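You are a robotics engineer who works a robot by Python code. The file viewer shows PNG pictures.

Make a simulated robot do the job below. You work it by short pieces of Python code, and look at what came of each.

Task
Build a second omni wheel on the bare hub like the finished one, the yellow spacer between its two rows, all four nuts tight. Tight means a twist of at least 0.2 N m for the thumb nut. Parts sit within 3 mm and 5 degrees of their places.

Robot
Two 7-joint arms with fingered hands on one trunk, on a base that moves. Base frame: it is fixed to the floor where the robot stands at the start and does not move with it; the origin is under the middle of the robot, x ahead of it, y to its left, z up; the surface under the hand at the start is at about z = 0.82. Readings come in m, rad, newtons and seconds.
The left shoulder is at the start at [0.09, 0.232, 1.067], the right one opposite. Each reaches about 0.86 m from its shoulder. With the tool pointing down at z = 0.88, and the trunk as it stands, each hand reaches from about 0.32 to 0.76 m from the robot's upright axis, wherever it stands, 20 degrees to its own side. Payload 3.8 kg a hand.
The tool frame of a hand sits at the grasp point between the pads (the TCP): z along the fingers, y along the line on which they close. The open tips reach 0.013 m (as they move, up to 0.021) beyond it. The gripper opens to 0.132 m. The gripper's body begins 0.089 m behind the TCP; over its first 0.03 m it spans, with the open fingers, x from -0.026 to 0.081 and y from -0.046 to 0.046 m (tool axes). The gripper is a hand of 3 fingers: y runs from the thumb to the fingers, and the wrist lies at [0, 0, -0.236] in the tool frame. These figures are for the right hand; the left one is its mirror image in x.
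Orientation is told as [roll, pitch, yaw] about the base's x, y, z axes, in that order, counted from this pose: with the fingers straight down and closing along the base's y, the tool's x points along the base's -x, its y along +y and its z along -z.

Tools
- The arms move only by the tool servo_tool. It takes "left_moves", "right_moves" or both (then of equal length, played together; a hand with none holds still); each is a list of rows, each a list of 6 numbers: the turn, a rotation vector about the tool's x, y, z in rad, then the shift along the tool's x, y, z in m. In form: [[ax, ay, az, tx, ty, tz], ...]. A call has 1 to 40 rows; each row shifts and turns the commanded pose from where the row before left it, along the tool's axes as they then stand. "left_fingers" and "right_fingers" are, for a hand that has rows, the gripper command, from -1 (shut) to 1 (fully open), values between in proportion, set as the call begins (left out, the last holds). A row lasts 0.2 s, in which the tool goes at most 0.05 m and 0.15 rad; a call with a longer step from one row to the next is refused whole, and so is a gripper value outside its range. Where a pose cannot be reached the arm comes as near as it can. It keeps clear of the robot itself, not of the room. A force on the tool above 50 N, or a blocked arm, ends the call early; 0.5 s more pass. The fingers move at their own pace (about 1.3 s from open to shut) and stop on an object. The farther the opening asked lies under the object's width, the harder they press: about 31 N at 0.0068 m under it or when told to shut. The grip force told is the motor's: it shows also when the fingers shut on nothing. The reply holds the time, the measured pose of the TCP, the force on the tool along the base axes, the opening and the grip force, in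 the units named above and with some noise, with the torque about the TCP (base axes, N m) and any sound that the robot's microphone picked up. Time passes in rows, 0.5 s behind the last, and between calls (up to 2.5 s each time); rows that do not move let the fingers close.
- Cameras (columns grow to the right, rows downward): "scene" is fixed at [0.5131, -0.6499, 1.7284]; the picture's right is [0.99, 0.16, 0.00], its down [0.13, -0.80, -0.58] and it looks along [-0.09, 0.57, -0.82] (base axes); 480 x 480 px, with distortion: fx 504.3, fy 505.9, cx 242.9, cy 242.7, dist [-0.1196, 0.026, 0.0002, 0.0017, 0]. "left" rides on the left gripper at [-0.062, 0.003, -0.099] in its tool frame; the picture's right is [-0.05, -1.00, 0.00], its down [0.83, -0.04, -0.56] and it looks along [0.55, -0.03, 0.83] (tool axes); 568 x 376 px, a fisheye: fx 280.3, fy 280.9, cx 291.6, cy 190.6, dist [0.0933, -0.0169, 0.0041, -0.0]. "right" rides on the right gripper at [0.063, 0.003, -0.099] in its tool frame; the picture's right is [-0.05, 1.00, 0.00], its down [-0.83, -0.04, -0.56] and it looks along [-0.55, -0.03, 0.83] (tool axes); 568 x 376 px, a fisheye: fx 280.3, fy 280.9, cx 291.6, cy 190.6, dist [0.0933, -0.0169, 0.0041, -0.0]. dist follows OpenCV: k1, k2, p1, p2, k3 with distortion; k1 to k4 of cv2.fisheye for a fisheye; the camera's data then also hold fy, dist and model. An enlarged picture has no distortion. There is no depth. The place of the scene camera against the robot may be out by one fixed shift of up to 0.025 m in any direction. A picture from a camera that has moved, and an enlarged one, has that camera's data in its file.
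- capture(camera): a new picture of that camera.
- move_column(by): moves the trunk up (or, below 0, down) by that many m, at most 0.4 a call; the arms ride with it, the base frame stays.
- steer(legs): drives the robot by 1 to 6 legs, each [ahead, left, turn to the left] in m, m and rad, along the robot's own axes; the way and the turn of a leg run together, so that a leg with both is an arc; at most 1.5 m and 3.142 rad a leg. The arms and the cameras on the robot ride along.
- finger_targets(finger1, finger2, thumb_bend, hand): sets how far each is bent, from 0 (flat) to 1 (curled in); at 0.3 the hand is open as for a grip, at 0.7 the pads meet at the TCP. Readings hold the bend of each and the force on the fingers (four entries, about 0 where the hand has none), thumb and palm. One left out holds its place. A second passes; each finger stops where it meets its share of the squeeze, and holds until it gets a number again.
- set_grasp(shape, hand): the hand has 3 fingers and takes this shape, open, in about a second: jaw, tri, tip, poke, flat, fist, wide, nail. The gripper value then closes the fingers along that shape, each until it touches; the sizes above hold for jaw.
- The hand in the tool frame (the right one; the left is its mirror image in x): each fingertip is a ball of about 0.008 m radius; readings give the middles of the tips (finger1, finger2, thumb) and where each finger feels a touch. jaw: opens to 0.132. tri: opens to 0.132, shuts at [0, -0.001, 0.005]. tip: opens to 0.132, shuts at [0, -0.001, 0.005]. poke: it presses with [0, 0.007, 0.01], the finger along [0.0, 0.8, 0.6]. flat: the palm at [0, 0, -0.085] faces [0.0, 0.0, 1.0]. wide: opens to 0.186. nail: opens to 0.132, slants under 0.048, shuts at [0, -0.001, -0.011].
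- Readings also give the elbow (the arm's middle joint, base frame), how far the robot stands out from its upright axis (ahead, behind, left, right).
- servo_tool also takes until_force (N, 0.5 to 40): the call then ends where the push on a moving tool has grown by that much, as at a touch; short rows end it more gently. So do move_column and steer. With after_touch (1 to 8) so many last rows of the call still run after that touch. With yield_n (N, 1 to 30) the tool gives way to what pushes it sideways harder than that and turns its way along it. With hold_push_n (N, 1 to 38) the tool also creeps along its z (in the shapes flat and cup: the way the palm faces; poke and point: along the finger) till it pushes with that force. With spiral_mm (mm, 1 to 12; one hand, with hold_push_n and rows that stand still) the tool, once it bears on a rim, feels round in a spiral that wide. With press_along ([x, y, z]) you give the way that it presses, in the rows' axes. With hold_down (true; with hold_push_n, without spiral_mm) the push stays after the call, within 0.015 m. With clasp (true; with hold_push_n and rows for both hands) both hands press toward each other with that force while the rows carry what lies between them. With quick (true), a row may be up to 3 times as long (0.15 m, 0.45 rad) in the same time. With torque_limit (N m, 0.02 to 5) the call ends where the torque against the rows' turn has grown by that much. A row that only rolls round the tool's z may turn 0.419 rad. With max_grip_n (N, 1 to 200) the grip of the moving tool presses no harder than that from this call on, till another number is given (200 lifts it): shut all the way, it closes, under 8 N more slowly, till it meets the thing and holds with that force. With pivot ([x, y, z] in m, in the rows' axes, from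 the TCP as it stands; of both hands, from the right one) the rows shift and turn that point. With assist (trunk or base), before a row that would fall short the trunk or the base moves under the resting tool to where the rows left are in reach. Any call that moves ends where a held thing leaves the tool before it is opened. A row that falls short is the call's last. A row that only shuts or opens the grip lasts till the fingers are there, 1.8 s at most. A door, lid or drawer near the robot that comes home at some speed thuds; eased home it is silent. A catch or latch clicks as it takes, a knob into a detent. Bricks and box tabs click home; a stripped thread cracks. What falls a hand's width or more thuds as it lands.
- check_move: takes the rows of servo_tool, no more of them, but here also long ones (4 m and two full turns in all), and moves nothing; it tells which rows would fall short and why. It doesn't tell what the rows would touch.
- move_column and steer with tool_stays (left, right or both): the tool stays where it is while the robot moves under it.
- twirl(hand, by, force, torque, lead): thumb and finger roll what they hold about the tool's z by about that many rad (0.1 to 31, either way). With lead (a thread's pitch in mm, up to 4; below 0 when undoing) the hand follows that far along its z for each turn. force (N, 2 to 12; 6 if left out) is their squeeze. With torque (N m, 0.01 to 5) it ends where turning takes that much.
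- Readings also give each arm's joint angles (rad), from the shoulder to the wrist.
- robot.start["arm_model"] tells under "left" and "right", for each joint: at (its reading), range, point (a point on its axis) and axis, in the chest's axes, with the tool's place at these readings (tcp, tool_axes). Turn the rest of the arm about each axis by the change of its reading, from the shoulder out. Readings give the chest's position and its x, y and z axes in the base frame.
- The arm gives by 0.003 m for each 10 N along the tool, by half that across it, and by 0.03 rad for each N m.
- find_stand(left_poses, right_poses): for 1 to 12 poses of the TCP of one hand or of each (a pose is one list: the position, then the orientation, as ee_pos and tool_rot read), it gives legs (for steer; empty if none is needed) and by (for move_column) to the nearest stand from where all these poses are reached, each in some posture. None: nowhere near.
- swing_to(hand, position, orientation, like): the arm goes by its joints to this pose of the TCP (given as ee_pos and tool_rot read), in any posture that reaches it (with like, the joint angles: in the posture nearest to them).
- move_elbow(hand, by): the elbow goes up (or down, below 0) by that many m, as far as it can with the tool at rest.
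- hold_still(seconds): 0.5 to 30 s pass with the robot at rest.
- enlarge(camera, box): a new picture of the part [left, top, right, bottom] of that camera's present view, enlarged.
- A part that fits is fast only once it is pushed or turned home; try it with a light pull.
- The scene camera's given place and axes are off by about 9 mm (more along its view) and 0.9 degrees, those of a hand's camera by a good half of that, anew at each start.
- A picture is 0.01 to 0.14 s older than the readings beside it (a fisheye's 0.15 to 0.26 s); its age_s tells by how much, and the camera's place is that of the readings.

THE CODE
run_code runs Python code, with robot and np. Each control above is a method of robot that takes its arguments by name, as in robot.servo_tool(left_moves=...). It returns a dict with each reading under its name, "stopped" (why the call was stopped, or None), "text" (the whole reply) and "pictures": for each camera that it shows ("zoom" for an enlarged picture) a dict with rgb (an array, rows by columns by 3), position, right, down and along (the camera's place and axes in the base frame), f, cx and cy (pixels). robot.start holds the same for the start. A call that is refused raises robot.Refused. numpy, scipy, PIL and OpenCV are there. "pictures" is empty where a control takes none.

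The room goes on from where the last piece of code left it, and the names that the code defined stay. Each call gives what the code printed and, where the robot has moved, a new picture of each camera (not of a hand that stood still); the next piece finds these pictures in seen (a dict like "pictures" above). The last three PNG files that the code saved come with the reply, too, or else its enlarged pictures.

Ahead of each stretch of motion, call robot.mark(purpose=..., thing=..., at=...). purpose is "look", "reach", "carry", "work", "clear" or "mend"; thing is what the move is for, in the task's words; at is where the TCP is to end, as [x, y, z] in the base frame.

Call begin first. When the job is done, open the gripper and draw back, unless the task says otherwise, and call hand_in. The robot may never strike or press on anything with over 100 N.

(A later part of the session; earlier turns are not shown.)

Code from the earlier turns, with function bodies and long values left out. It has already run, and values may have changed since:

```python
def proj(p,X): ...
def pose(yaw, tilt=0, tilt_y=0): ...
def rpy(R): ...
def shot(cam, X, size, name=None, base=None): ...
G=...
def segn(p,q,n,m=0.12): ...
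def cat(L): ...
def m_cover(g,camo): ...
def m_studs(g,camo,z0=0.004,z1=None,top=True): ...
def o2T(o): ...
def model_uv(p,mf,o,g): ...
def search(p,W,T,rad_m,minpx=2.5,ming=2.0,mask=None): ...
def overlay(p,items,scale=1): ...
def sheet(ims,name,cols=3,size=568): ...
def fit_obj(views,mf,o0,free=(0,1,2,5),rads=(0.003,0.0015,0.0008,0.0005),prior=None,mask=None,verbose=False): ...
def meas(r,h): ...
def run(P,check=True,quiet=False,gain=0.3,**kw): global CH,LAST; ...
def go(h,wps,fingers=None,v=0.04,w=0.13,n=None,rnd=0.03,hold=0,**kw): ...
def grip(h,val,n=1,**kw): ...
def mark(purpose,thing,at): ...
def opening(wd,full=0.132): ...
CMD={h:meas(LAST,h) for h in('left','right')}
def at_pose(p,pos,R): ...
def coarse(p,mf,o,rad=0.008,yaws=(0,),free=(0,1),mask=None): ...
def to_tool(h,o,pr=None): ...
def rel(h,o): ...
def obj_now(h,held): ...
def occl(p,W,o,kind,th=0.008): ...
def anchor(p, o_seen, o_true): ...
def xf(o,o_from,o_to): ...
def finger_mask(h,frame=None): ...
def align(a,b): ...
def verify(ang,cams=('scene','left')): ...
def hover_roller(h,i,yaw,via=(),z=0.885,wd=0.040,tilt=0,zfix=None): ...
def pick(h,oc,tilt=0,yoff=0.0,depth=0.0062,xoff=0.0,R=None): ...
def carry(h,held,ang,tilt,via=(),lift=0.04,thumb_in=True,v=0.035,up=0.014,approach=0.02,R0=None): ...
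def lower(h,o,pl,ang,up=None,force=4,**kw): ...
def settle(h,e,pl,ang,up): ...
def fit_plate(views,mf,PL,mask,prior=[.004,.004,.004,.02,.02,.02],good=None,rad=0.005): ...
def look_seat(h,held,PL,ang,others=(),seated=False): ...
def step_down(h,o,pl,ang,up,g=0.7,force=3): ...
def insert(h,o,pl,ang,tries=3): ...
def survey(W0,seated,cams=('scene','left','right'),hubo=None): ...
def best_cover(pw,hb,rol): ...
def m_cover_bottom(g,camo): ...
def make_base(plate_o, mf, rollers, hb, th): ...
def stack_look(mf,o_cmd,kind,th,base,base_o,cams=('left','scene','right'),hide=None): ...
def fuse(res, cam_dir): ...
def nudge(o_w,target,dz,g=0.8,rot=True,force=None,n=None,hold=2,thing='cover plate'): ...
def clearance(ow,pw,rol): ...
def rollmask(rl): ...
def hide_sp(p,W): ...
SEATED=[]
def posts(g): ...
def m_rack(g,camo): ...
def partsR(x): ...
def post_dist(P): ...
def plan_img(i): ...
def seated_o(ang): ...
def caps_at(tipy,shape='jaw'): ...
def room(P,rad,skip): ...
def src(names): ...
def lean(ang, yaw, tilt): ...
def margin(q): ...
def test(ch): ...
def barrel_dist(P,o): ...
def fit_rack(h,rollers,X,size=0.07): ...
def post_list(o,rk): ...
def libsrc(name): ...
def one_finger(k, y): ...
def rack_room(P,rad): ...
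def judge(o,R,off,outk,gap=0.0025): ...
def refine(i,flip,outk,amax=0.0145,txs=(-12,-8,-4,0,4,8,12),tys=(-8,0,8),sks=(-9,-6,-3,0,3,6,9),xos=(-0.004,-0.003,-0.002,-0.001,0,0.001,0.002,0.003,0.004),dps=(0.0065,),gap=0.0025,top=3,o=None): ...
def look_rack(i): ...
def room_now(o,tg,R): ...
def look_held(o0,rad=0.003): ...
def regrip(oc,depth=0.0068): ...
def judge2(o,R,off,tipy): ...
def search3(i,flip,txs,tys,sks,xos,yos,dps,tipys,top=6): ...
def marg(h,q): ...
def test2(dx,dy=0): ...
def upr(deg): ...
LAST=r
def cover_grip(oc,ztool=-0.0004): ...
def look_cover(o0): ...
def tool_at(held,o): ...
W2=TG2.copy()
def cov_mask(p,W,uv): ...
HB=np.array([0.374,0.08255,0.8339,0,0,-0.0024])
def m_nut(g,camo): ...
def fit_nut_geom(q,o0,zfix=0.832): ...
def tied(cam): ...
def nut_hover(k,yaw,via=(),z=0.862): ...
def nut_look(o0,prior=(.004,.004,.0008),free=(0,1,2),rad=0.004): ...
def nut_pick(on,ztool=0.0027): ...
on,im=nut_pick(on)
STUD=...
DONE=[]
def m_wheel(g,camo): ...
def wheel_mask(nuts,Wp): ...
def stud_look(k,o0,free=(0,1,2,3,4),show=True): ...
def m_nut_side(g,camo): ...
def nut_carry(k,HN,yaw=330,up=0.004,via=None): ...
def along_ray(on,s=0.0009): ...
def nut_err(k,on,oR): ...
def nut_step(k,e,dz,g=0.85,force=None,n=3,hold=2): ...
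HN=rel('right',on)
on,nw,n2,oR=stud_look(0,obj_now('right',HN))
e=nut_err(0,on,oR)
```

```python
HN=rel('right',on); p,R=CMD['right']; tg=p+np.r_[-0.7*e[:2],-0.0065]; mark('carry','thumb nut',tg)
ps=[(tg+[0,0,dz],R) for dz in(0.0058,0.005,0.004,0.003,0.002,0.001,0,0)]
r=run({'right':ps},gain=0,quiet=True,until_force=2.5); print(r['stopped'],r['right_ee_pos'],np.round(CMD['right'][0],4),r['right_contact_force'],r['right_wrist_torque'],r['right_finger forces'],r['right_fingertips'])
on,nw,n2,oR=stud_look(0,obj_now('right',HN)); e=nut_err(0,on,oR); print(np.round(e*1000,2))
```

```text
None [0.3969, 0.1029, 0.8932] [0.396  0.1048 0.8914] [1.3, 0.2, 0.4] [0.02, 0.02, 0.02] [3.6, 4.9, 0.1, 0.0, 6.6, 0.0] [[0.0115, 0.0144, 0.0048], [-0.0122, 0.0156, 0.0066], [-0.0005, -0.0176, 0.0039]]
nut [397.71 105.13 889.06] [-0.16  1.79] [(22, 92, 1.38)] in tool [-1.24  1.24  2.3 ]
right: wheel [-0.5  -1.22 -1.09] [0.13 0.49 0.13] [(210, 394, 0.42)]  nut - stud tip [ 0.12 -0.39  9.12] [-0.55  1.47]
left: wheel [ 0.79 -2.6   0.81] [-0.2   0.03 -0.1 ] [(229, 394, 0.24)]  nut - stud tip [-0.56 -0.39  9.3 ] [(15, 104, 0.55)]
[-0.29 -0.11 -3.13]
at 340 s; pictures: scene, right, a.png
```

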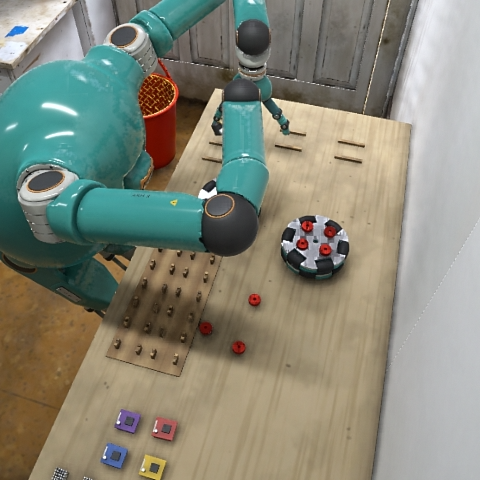

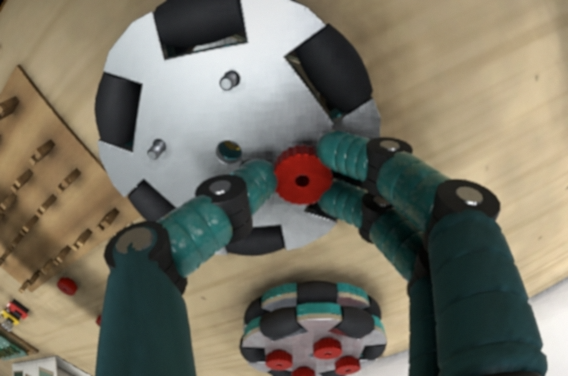

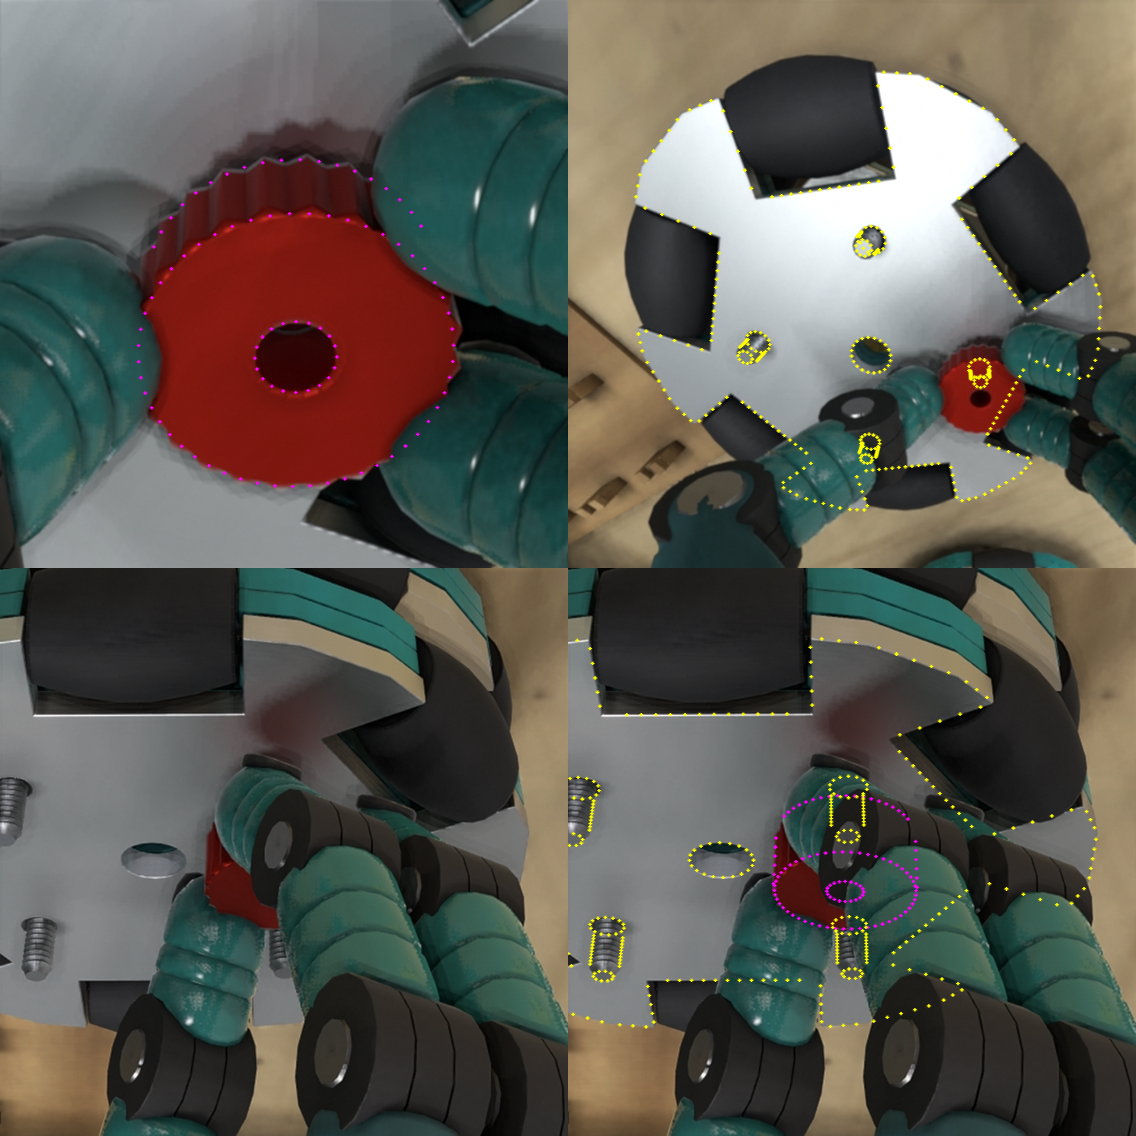

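```python
def sync(r):
    global LAST
    LAST=r; CMD['right']=meas(r,'right')
def say(r): print(r['stopped'],'t',r['time'],r['right_ee_pos'],np.round(np.degrees(r['right_tool_rot']),1),'F',r['right_contact_force'],'T',r['right_wrist_torque'],'q7',r['right_joint angles'][6],r['right_finger forces'],r['right_fingertips'])
p,R=CMD['right']; mark('work','thumb nut',p-[0,0,0.001])
piv=[-0.0007,0.0012,0.0]
rows=[[0,0,0,0,0,0]]*2+[[0,0,a,0,0,0] for a in [0.1,0.2]+[0.3]*15+[0.2,0.1]]+[[0]*6]*2
r=robot.servo_tool(right_moves=rows,pivot=piv,hold_push_n=2,torque_limit=0.12); sync(r); say(r); print(r['text'])
on,nw,n2,oR=stud_look(0,obj_now('right',HN)); e=nut_err(0,on,oR); print(np.round(e*1000,2))
```

```text
None t 344.5 [0.3981, 0.1048, 0.8913] [ 0.3 -0.1 32.5] F [1.2, -0.2, 1.2] T [-0.01, -0.02, 0.03] q7 2.646 [3.9, 5.3, 0.0, 0.0, 8.2, 0.0] [[0.0115, 0.0144, 0.0048], [-0.0122, 0.0147, 0.0055], [-0.0005, -0.0176, 0.0039]]
time: 344.5
left_ee_pos: [0.3945, 0.275, 0.913]
left_tool_rot: [0.005, 0.002, 1.48]
left_contact_force: [1.0, -0.7, -0.4]
left_mean force: [-0.12, 0.19, -0.49]
left_wrist_torque: [-0.01, -0.03, -0.04]
left_width: 0.1552
left_finger_force: 0.1
left_shape: wide
left_bend: [0.21, 0.22, 0.13]
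left_finger forces: [0.0, 0.0, 0.0, 0.0, 0.0, 0.0]
left_fingertips: [[-0.0116, 0.0839, -0.0009], [0.0113, 0.0839, -0.001], [0.0001, -0.0843, -0.002]]
left_joint angles: [2.175, 1.429, -1.319, 2.309, -1.23, 1.539, 1.281]
left_elbow: [0.3103, 0.5592, 1.151]
right_ee_pos: [0.3981, 0.1048, 0.8913]
right_tool_rot: [0.005, -0.001, 0.568]
right_contact_force: [1.2, -0.2, 1.2]
right_mean force: [1.79, 0.08, 2.01]
right_wrist_torque: [-0.01, -0.02, 0.03]
right_width: 0.0176
right_finger_force: 8.5
right_shape: tip
right_bend: [0.66, 0.66, 0.64]
right_finger forces: [3.9, 5.3, 0.0, 0.0, 8.2, 0.0]
right_fingertips: [[0.0115, 0.0144, 0.0048], [-0.0122, 0.0147, 0.0055], [-0.0005, -0.0176, 0.0039]]
right_touch: [[0.0072, 0.0107, 0.0042], [-0.008, 0.0099, 0.0053], [-0.0003, -0.0115, 0.0038]]
right_joint angles: [2.503, 0.771, -1.658, 1.998, -1.18, 1.25, 2.646]
right_elbow: [0.3929, -0.184, 1.207]
right joints allow a turn about the tool's z of: [0.698, -5.76]
trunk travel left (down, up): [-0.351, 0.131]
robot x, y, heading: [0.0126, 0.0913, -0.003]
stands out: [0.476, 0.28, 0.538, 0.341]
chest position: [0.06, 0.0929, 1.0494]
chest axes: [[0.8745, -0.0028, -0.4851], [0.0032, 1.0, 0.0], [0.4851, -0.0016, 0.8745]]
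nut [398.55 106.03 890.55] [0.37 0.82] [(29, 92, 1.37)] in tool [-1.04  0.79  0.76]
right: wheel [ 0.36 -0.59  2.3 ] [-0.28  0.14 -0.11] [(230, 394, 0.5)]  nut - stud tip [0.12 0.09 6.91] [0.17 0.58]
left: wheel [ 0.81 -2.48  0.79] [-0.17  0.03 -0.13] [(186, 394, 0.24)]  nut - stud tip [0.06 0.09 6.75] [(14, 104, 0.53)]
[-0.29 -0.18 -5.35]
at 345 s; pictures: scene, right, a.png
```

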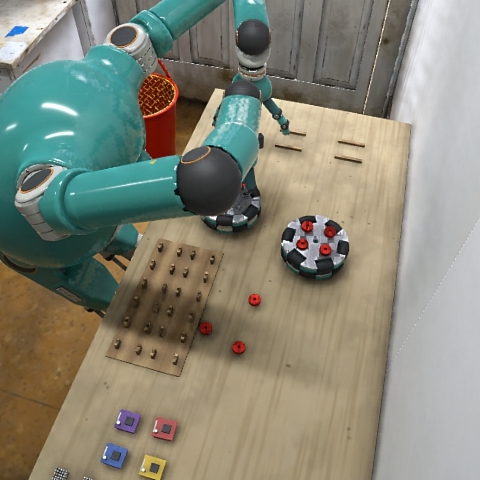

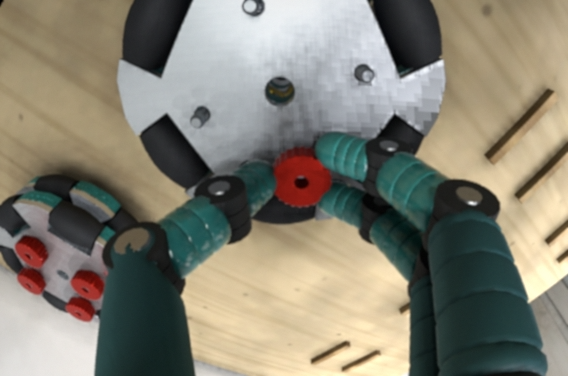

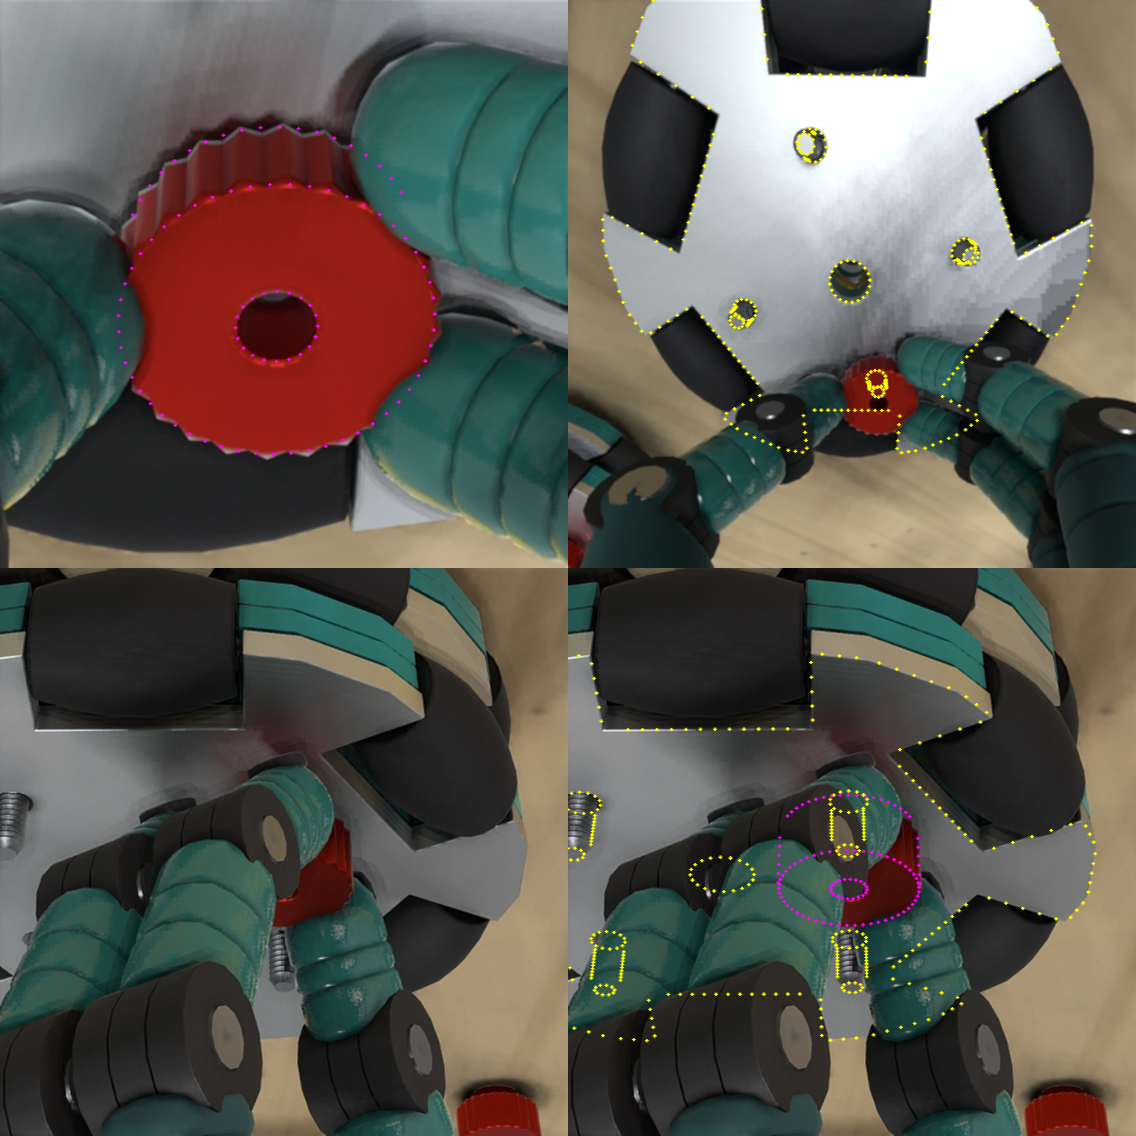

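```python
mark('work','thumb nut',CMD['right'][0])
r=robot.twirl(hand='right',by=12.6,force=6,torque=0.08); sync(r); say(r); print(r['text'][:700]); print([k for k in r if not k.startswith(('left_','right_'))])
on,nw,n2,oR=stud_look(0,np.r_[CMD['right'][0][:2],on[2]-0.0015,0,0,0])
```

```text
None t 391.9 [0.3976, 0.1048, 0.889] [ 0.2 -0.1 35.9] F [0.1, -1.3, -0.9] T [0.0, -0.03, 0.01] q7 2.709 [0.1, 0.0, 0.0, 0.0, 0.0, 0.1] [[0.0114, 0.0196, 0.0053], [-0.0111, 0.0199, 0.0049], [0.0, -0.0209, 0.0036]]
time: 391.9
left_ee_pos: [0.3944, 0.275, 0.9131]
left_tool_rot: [0.005, 0.002, 1.48]
left_contact_force: [-0.6, 1.1, 0.2]
left_mean force: [-0.03, 0.01, 0.02]
left_wrist_torque: [0.04, 0.01, 0.02]
left_width: 0.1552
left_finger_force: 0.1
left_shape: wide
left_bend: [0.21, 0.22, 0.13]
left_finger forces: [0.1, 0.0, 0.0, 0.0, 0.1, 0.1]
left_fingertips: [[-0.0116, 0.0839, -0.0009], [0.0113, 0.0839, -0.001], [0.0001, -0.0843, -0.002]]
left_joint angles: [2.182, 1.431, -1.314, 2.307, -1.223, 1.545, 1.281]
left_elbow: [0.3094, 0.5612, 1.1498]
right_ee_pos: [0.3976, 0.1048, 0.889]
right_tool_rot: [0.003, -0.001, 0.627]
right_contact_force: [0.1, -1.3, -0.9]
right_mean force: [0.0, 0.0, 0.13]
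right
['stopped', 'text', 'time', 'trunk travel left (down, up)', 'robot x, y, heading', 'stands out', 'chest position', 'chest axes', 'fingers rolled', 'strokes', 'pictures']
nut [397.4  104.53 888.34] [-1.    0.35] [(28, 92, 1.67)] in tool [ 0.32 -0.1   0.65]
right: wheel [ 0.22 -1.33  0.29] [0.11 0.31 1.26] [(202, 394, 0.55)]  nut - stud tip [-0.44 -1.28  6.95] [-0.68  0.24]
left: wheel [ 0.56 -3.3   0.25] [-0.16  0.11  0.77] [(150, 394, 0.41)]  nut - stud tip [-0.94 -1.28  7.27] [(14, 104, 0.89)]
at 392 s; pictures: scene, right, a.png
```

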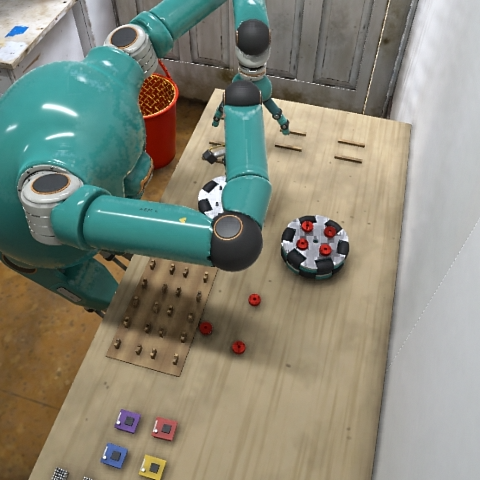

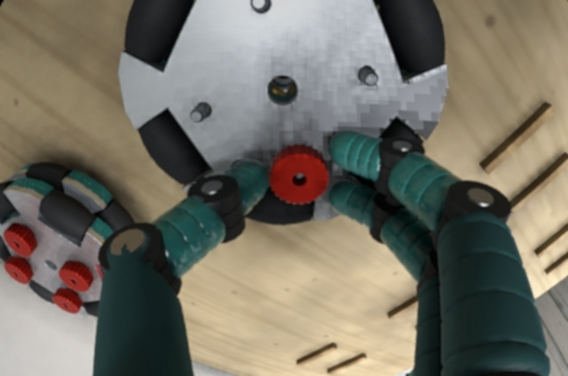

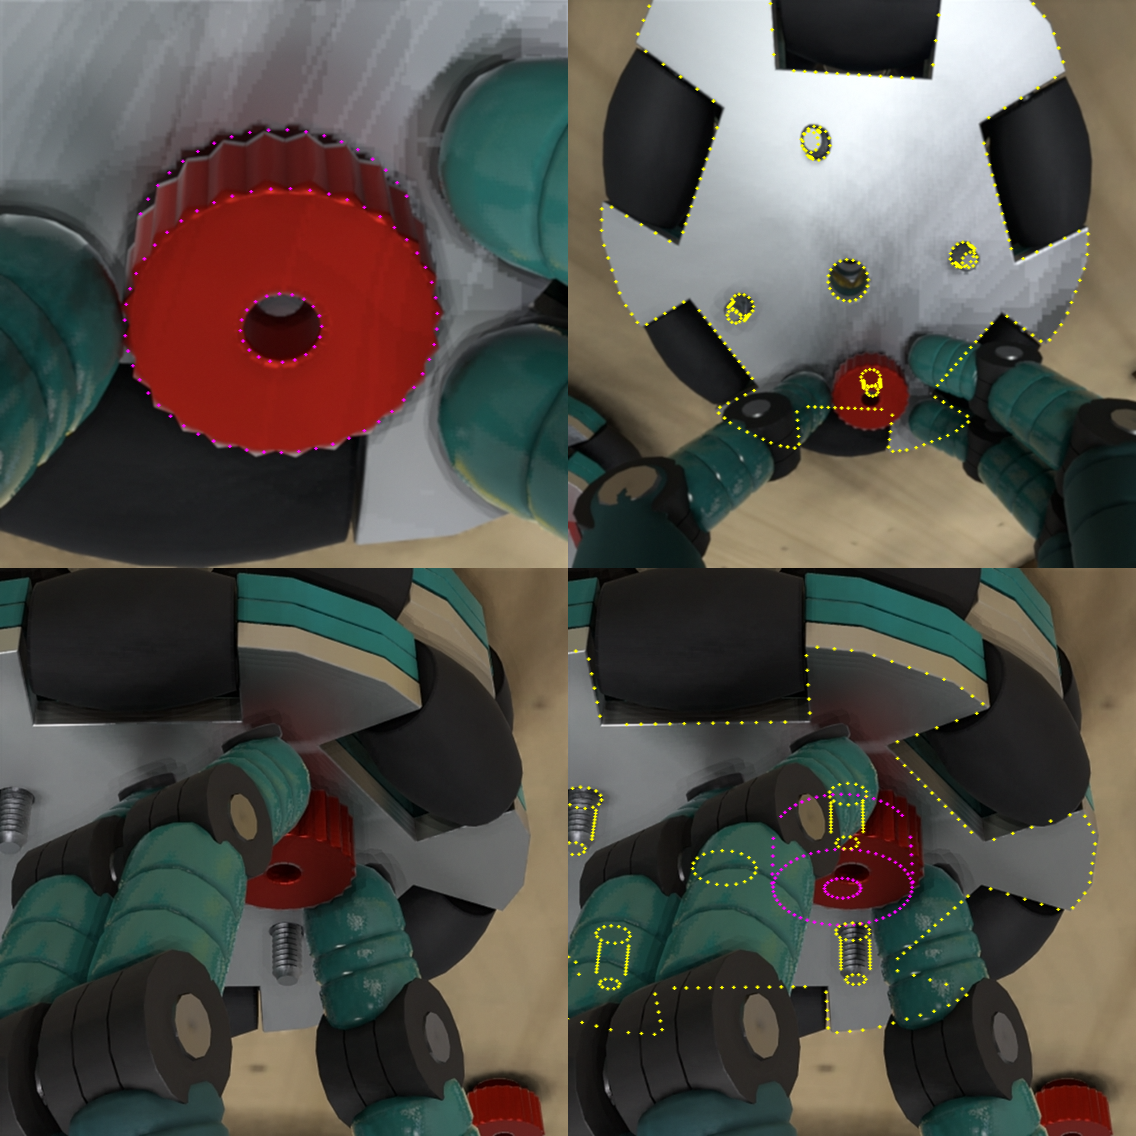

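```python
print(r['fingers rolled'],r['strokes']); print(r['text'][-400:])
def state(k,z0=None,show=True):
    # cover, studs and the nut on stud k, from both hand cameras; the left camera has not moved, so it tells whether the hub has
    nuts=[np.r_[STUD[j][:2],0.8851 if j!=k else (z0 or 0.886),0,0,0] for j in set(DONE+[k])]; out={}; ims=[]
    for cam in('left','right'):
        q=at_pose(shot(cam,W2[:3],0.075),*CMD[cam]); mk=wheel_mask(nuts,W2)
        oc,i=fit_plate([q],m_cover,W2,mk,prior=[.003]*3+[.01,.01,.03])
        h0=xf(HB,W2,oc); hs,i2=fit_obj([q],lambda g,c:m_studs(g,c,z0=0.040),h0,(0,1,5),rads=(0.001,0.0006,0.0004),mask=mk,prior=[.002,.002,.03])
        cz,Rz_=o2T(hs); a,b=((1,1),(-1,1),(-1,-1),(1,-1))[k]; tip=cz+Rz_@np.array([a*0.02404,b*0.02404,G['hubh']])
        qn=at_pose(shot(cam,tip+[0,0,0.001],0.022),*CMD[cam]); fm=finger_mask('right'); best=None
        for dz in np.arange(0.002,0.0101,0.001):
            o0=np.r_[tip+[0,0,dz],oc[3:5]*0,0]; n,i3=fit_obj([qn],m_nut,o0,(0,1,2),rads=(0.0008,0.0006),prior=[.0002,.0002,.002],mask=fm)
            W,T=model_uv(qn,m_nut,n,G); qq,nn,ok,sc=search(qn,W,T,0.0006,mask=fm); sco=((np.abs(((proj(qn,W)-qq)*nn).sum(1))*sc<0.0003)&ok).sum()
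            if best is None or sco>best[0]: best=(sco,n)
        n=best[1]; out[cam]=(oc,hs,tip,n)
        print(cam,'cover',np.round((oc-W2)[:3]*1000,2),np.round(np.degrees((oc-W2)[3:]),2),i,'| hub',np.round((hs-HB)[:3]*1000,2),round(np.degrees((hs-HB)[5]),2),i2,'| nut top over tip',np.round((n[:3]-tip)*1000,2),best[0])
        ims+=[overlay(q,[(m_cover,oc),(lambda g,c:m_studs(g,c,z0=0.040),hs,(255,255,0))]),overlay(qn,[(m_nut,n)])]
    print('nut in tool',np.round(to_tool('right',out['right'][3])[:3]*1000,2))
    if show: sheet(ims,'a.png',2)
    return out
S=state(0)
```

```text
12.601 5
]
right_joint angles: [2.082, 0.7, -1.155, 1.991, -1.424, 1.686, 2.709]
right_elbow: [0.425, -0.19, 1.0895]
trunk travel left (down, up): [-0.351, 0.131]
robot x, y, heading: [0.0126, 0.0913, -0.003]
stands out: [0.476, 0.28, 0.537, 0.343]
chest position: [0.0608, 0.0912, 1.0469]
chest axes: [[0.8728, -0.0028, -0.488], [0.0032, 1.0, 0.0], [0.488, -0.0016, 0.8728]]
fingers rolled: 12.601
strokes: 5
left cover [ 0.82 -2.53  0.64] [-0.13  0.03  1.01] [(131, 274, 0.35)] | hub [ 0.88 -2.83  0.64] -0.04 [(44, 120, 0.12)] | nut top over tip [0.33 0.07 4.96] 40
right cover [ 0.1  -1.32  0.29] [-0.3   0.21  1.19] [(166, 274, 0.44)] | hub [ 0.47 -1.43  0.29] 1.48 [(52, 120, 0.45)] | nut top over tip [ 0.4  -0.72  5.32] 84
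nut in tool [-0.62 -0.    2.07]
at 392 s; pictures: a.png
```

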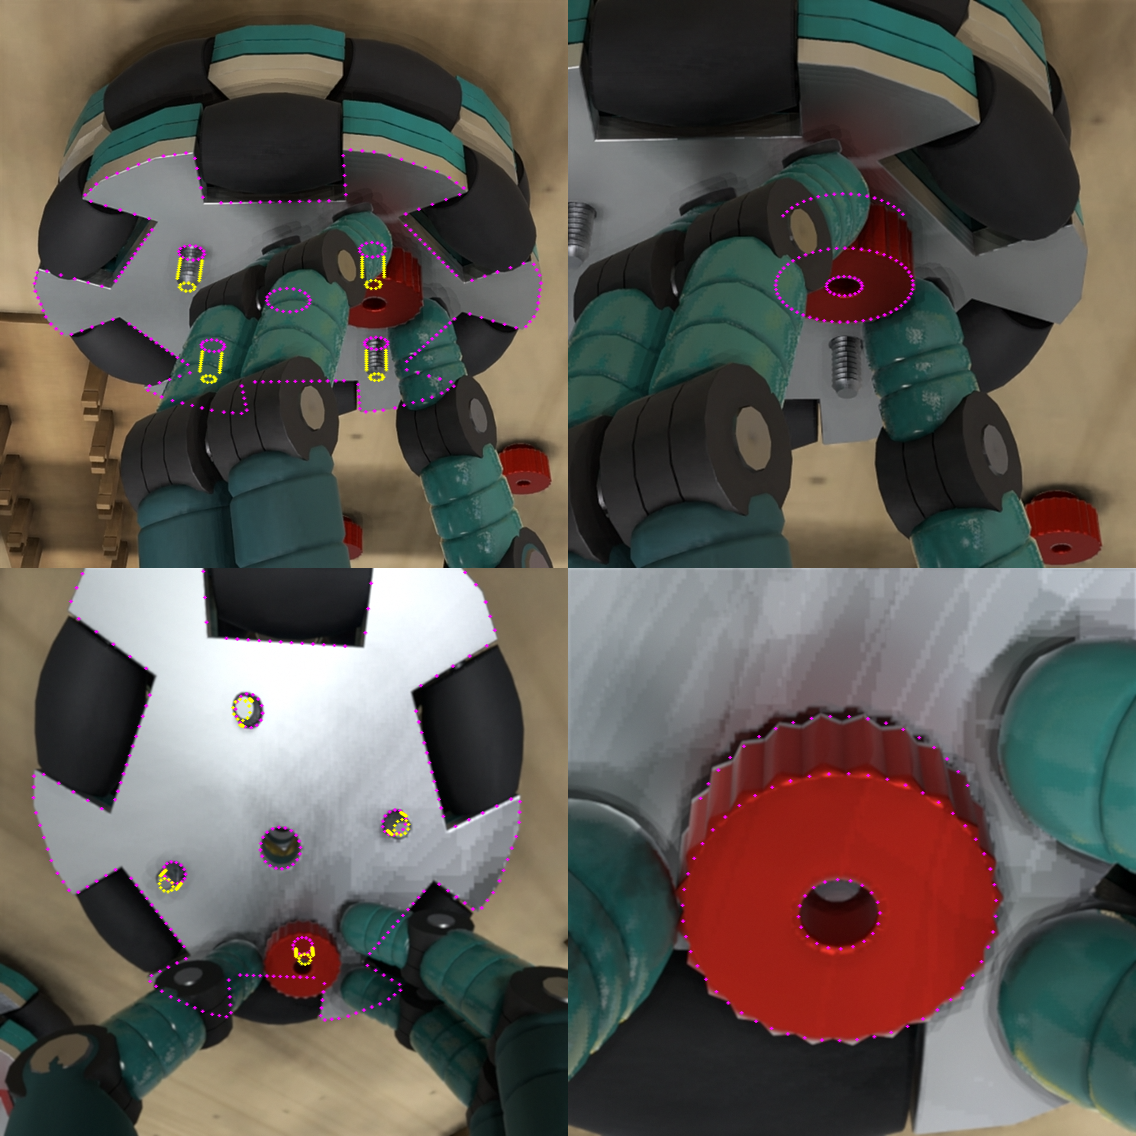

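```python
def roll_rows(a,top=0.41):
    n=max(1,int(np.ceil(abs(a)/top+0.8))); w=np.ones(n)
    if n>2: w[0]=w[-1]=0.6
    return [[0,0,float(x),0,0,0] for x in a*w/w.sum()]
def nut_now(k,zguess):
    # the nut on stud k as the right camera sees it: place in the tool, and top over the cover
    nuts=[np.r_[STUD[j][:2],0.8851 if j!=k else zguess,0,0,0] for j in set(DONE+[k])]
    q=at_pose(shot('right',W2[:3],0.075),*CMD['right']); oc,i=fit_plate([q],m_cover,W2,wheel_mask(nuts,W2),prior=[.003]*3+[.005,.005,.03])
    c0=np.r_[STUD[k][:2]+(oc-W2)[:2],oc[2]]; qn=at_pose(shot('right',c0+[0,0,0.011],0.022),*CMD['right']); fm=finger_mask('right'); best=None
    for dz in zguess-W2[2]+np.array([-0.002,-0.001,0,0.001,0.002]):
        o0=coarse(qn,m_nut,np.r_[c0+[0,0,dz],0,0,0],0.0012,mask=fm); n,i3=fit_obj([qn],m_nut,o0,(0,1,2),rads=(0.001,0.0006),prior=[.0006,.0006,.002],mask=fm)
        W,T=model_uv(qn,m_nut,n,G); qq,nn,ok,sc=search(qn,W,T,0.0006,mask=fm); sco=((np.abs(((proj(qn,W)-qq)*nn).sum(1))*sc<0.0003)&ok).sum()
        if best is None or sco>best[0]: best=(sco,n)
    n=best[1]; t=to_tool('right',n)[:3]; hgt=n[2]-oc[2]
    print('nut in tool',np.round(t*1000,2),'top over cover',round(hgt*1000,2),'off stud',np.round((n[:2]-c0[:2])*1000,2),best[0],'cover yaw',round(np.degrees((oc-W2)[5]),2),i)
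    return t,hgt,[overlay(qn,[(m_nut,n)]),overlay(q,[(m_cover,oc)])]
def rewind(a,shift=(0,0,0),lift=0.008,wd=0.028):
    # shift: in the tool's axes at the start
    mark('work','thumb nut',CMD['right'][0]); op=LAST['right_width']<0.021
    rows=([[0]*6] if op else [])+[[0,0,0,float(shift[0]),float(shift[1]),-lift]]+roll_rows(-a)+[[0,0,0,0,0,0.7*(lift+shift[2])],[0,0,0,0,0,0.3*(lift+shift[2])]]+[[0]*6]*2
    r=robot.servo_tool(right_moves=rows,right_fingers=opening(wd)); sync(r); say(r); return r
print(LAST['right_width'])
r=rewind(5.4,shift=(0,-0.0008,0.0))
t,hgt,ims=nut_now(0,0.8863); sheet(ims,'a.png',2)
```

```text
0.0228
None t 395.8 [0.3987, 0.104, 0.89] [  0.    0.1 -14.7] F [0.3, 0.7, 0.3] T [0.01, 0.03, -0.01] q7 -2.695 [0.0, 0.0, 0.1, 0.0, 0.0, 0.0] [[0.0118, 0.0223, 0.006], [-0.0125, 0.0219, 0.0055], [-0.0004, -0.0229, 0.0045]]
nut in tool [1.03 1.19 2.5 ] top over cover 14.56 off stud [-0.08  0.03] 83 cover yaw 1.04 [(169, 274, 0.47)]
at 396 s; pictures: scene, right, a.png
```

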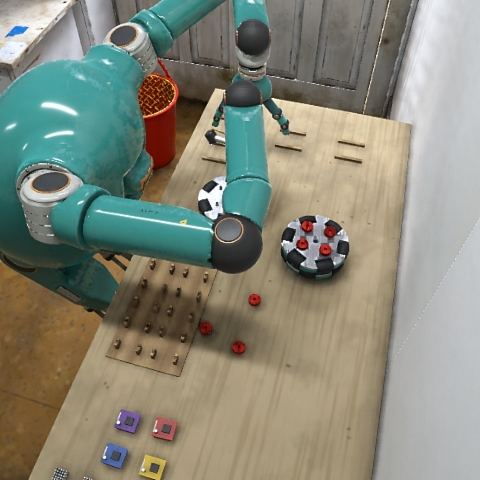

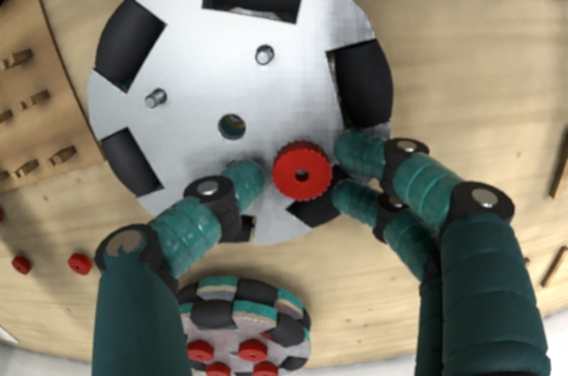

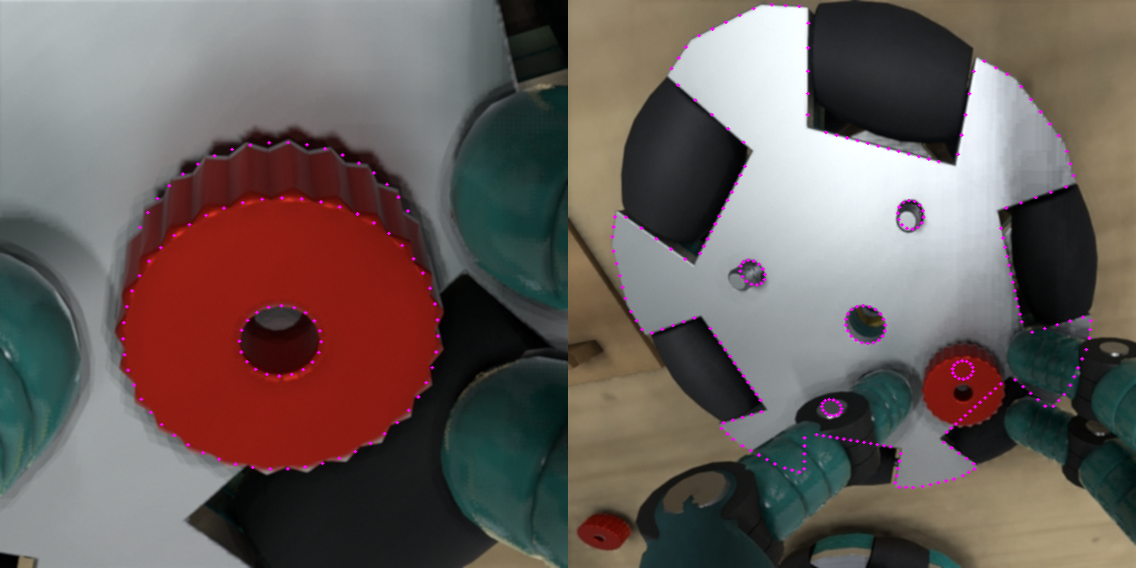

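```python
def stroke(t,a,force=10,limit=0.08,top=0.35,zt=0.002,g=0.8):
    mark('work','thumb nut',CMD['right'][0]); d=g*(np.array(t)-[-0.0008,0.0008,zt])
    r=robot.servo_tool(right_moves=[[0,0,0]+[float(x) for x in d],[0]*6,[0]*6],right_fingers=opening(0.012),max_grip_n=force); sync(r); say(r)
    tp=np.array(r['right_fingertips']); cy=float(np.clip(((tp[2,1]+0.0183)+(tp[:2,1].mean()-0.0138))/2,-0.002,0.003))
    q0=r['right_joint angles'][6]; y0=r['right_tool_rot'][2]
    r=robot.servo_tool(right_moves=roll_rows(a,top),pivot=[0,cy,0],torque_limit=limit); sync(r); say(r); print('pivot y',round(cy*1000,1),'turned about',round(r['right_joint angles'][6]-q0,2)); return r
r=stroke(t,5.3)
t,hgt,ims=nut_now(0,0.8857); sheet(ims,'a.png',2)
```

```text
None t 397.0 [0.3968, 0.1039, 0.8881] [ -0.1   0.1 -14.7] F [-0.8, -1.6, -0.2] T [-0.02, 0.0, 0.01] q7 -2.688 [3.4, 4.0, 0.0, 0.0, 8.7, 0.0] [[0.0113, 0.0151, 0.0039], [-0.0112, 0.0169, 0.0043], [0.0002, -0.0162, 0.0042]]
None t 400.7 [0.3972, 0.104, 0.8882] [ 0.3  0.1 41.2] F [-2.8, -0.5, -0.4] T [-0.01, -0.02, 0.01] q7 2.552 [4.8, 3.8, 0.0, 0.0, 5.9, 0.1] [[0.0122, 0.0154, 0.0059], [-0.0112, 0.0169, 0.0043], [0.0002, -0.0162, 0.0042]]
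pivot y 2.2 turned about 5.24
nut in tool [-0.93  1.66  1.35] top over cover 13.67 off stud [ 0.2  -0.44] 68 cover yaw -0.6 [(162, 274, 0.41)]
at 401 s; pictures: scene, right, a.png
```

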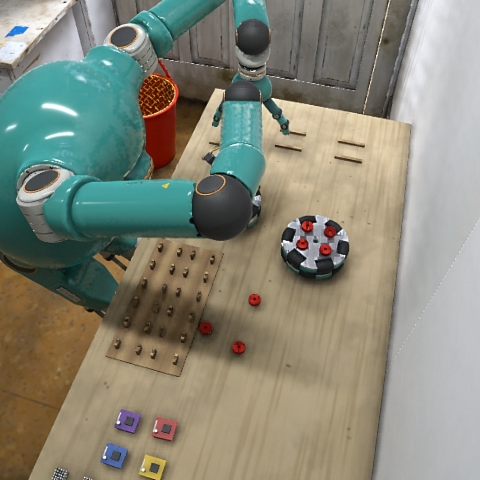

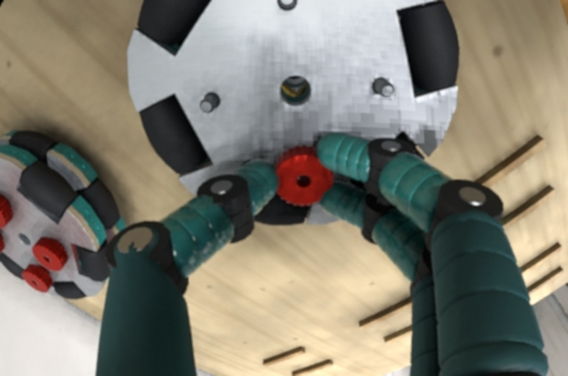

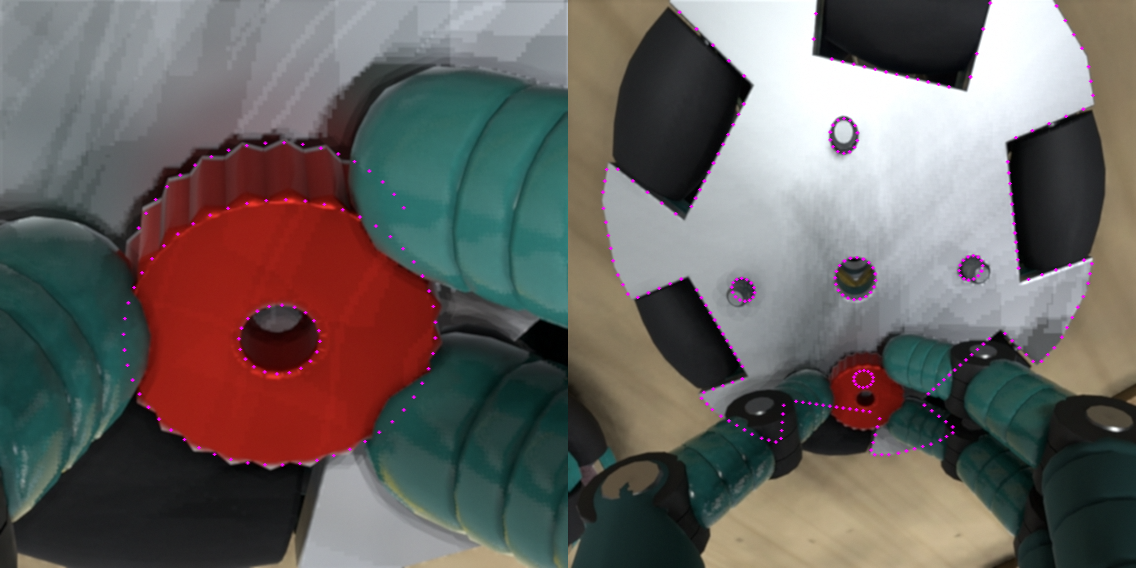

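```python
print(LAST['time'],LAST['right_ee_pos'],LAST['right_joint angles'])
S=state(0,0.8858)
oc,hs,tip,n=S['right']; p,R=CMD['right']
tips=np.array(LAST['right_fingertips'])
# least gap between each fingertip ball and the rollers over a full turn about the stud
for j,tp in enumerate(tips):
    rad=np.hypot(tp[0],tp[1]-0.002); z=p[2]-tp[2]-oc[2]+W2[2]; a=np.linspace(0,2*np.pi,90)
    P=np.c_[STUD[0][0]+rad*np.cos(a),STUD[0][1]+rad*np.sin(a),z+0*a]
    print(j,round(rad*1000,1),round(z,4),round(min((barrel_dist(P,s)-0.008).min() for s in SEATED)*1000,2))
```

```text
400.7 [0.3972, 0.104, 0.8882] [2.342, 0.766, -1.471, 1.995, -1.278, 1.405, 2.552]
left cover [ 0.44 -1.79  0.1 ] [-0.14  0.    1.87] [(136, 274, 0.34)] | hub [ 0.22 -1.65  0.1 ] 1.28 [(50, 120, 0.17)] | nut top over tip [ 0.02 -0.05  4.2 ] 36
right cover [-1.5  -0.22  1.08] [-0.03  0.27 -0.61] [(162, 274, 0.39)] | hub [-1.57 -0.73  1.08] -0.6 [(61, 120, 0.42)] | nut top over tip [0.08 0.14 4.54] 66
nut in tool [-0.99  1.66  1.41]
0 18.1 0.8812 -0.44
1 18.6 0.8828 0.72
2 18.2 0.8829 1.01
at 401 s; pictures: a.png
```

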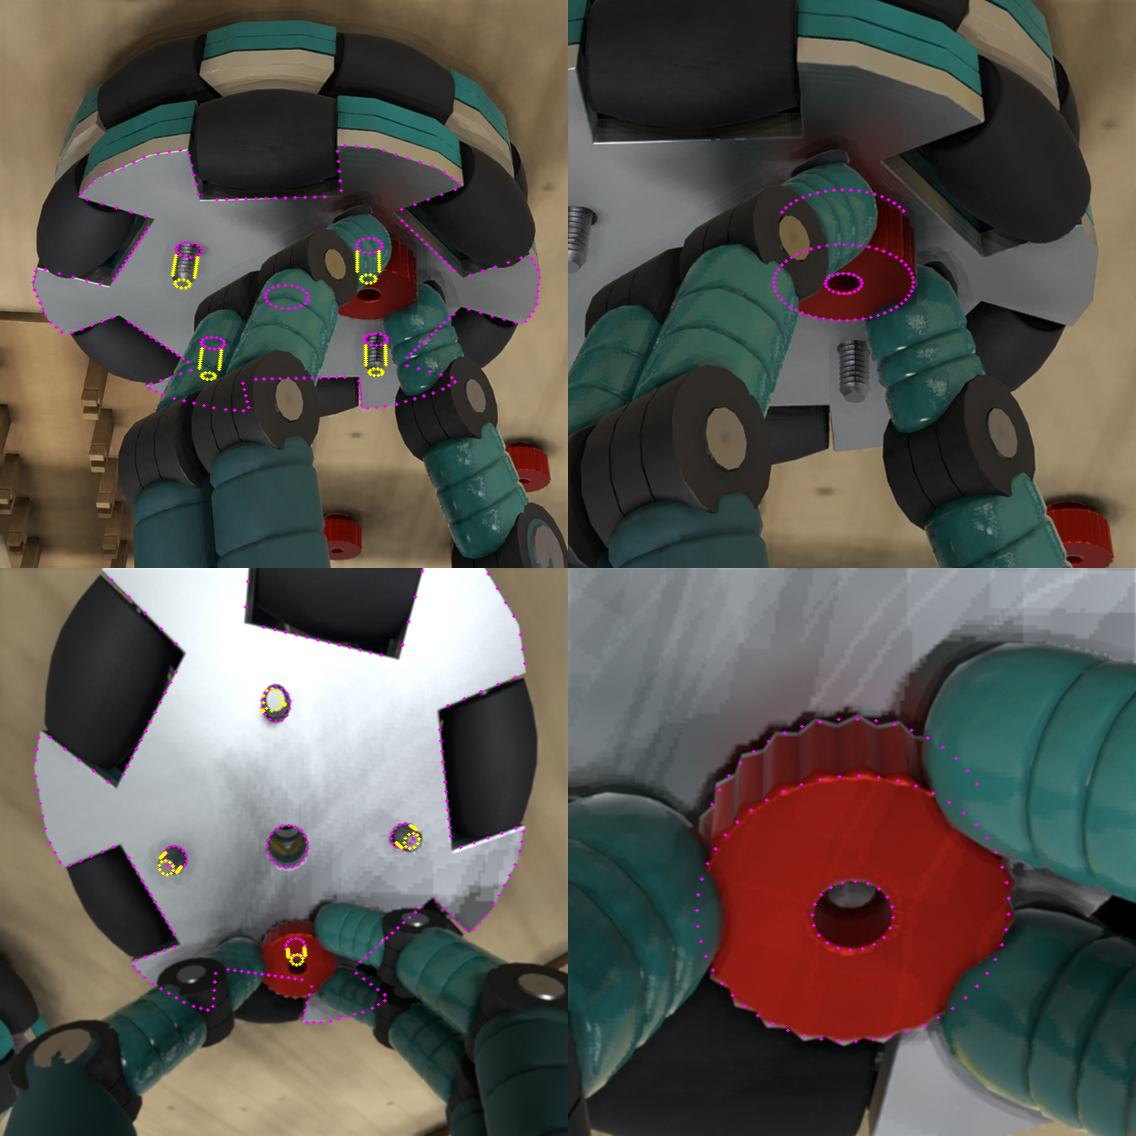

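```python
W2_0=W2.copy(); HB_0=HB.copy(); oL0=W2_0+np.r_[0.00082,-0.00255,0.00075,np.radians([-0.17,0.03,-0.12])]
def set_wheel(w,h):
    global W2,HB,STUD
    SEATED[:]=[xf(s,W2,w) for s in SEATED]; W2=w.copy(); HB=h.copy()
    STUD={k:(o2T(HB)[0]+o2T(HB)[1]@np.array([a*0.02404,b*0.02404,G['hubh']])) for k,(a,b) in enumerate(((1,1),(-1,1),(-1,-1),(1,-1)))}
def track(extra=()):
    nuts=[np.r_[STUD[j][:2],0.886,0,0,0] for j in set(list(DONE)+list(extra))]; mk=wheel_mask(nuts,W2)
    q=anchor(at_pose(shot('left',W2[:3],0.075),*CMD['left']),oL0,W2_0)
    w,i=fit_obj([q],m_cover,coarse(q,m_cover,W2,0.004,(-8,-6,-4,-2,0,2),mask=mk),(0,1,5),rads=(0.002,0.001,0.0006,0.0004),mask=mk)
    h,i2=fit_obj([q],lambda g,c:m_studs(g,c,z0=0.040),xf(HB,W2,w),(0,1,5),rads=(0.001,0.0006,0.0004),mask=mk,prior=[.0005,.0005,.012])
    set_wheel(w,h); print('wheel moved mm',np.round((HB-HB_0)[:2]*1000,2),'deg',round(np.degrees((HB-HB_0)[5]),2),'cover',np.round((W2-W2_0)[:2]*1000,2),round(np.degrees((W2-W2_0)[5]),2),i,i2)
    return overlay(q,[(m_wheel,W2)])
r=rewind(5.25,shift=(0,0,-0.0002))
im=track([0]); t,hgt,ims=nut_now(0,0.8857); sheet(ims+[im],'a.png',3)
```

```text
None t 405.4 [0.3998, 0.1056, 0.889] [  0.2   0.2 -17.8] F [-0.4, -0.1, 2.3] T [0.02, -0.04, -0.02] q7 -2.639 [0.0, 1.7, 0.0, 0.0, 0.1, 0.0] [[0.0117, 0.0224, 0.0058], [-0.012, 0.0211, 0.0055], [-0.0003, -0.0233, 0.0036]]
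wheel moved mm [-0.52  1.34] deg 1.29 cover [-0.14  1.31] 1.99 [(147, 274, 0.29)] [(58, 120, 0.13)]
nut in tool [2.96 0.18 2.64] top over cover 13.82 off stud [-0.07  0.21] 85 cover yaw -0.12 [(165, 274, 0.44)]
at 405 s; pictures: scene, right, a.png
```

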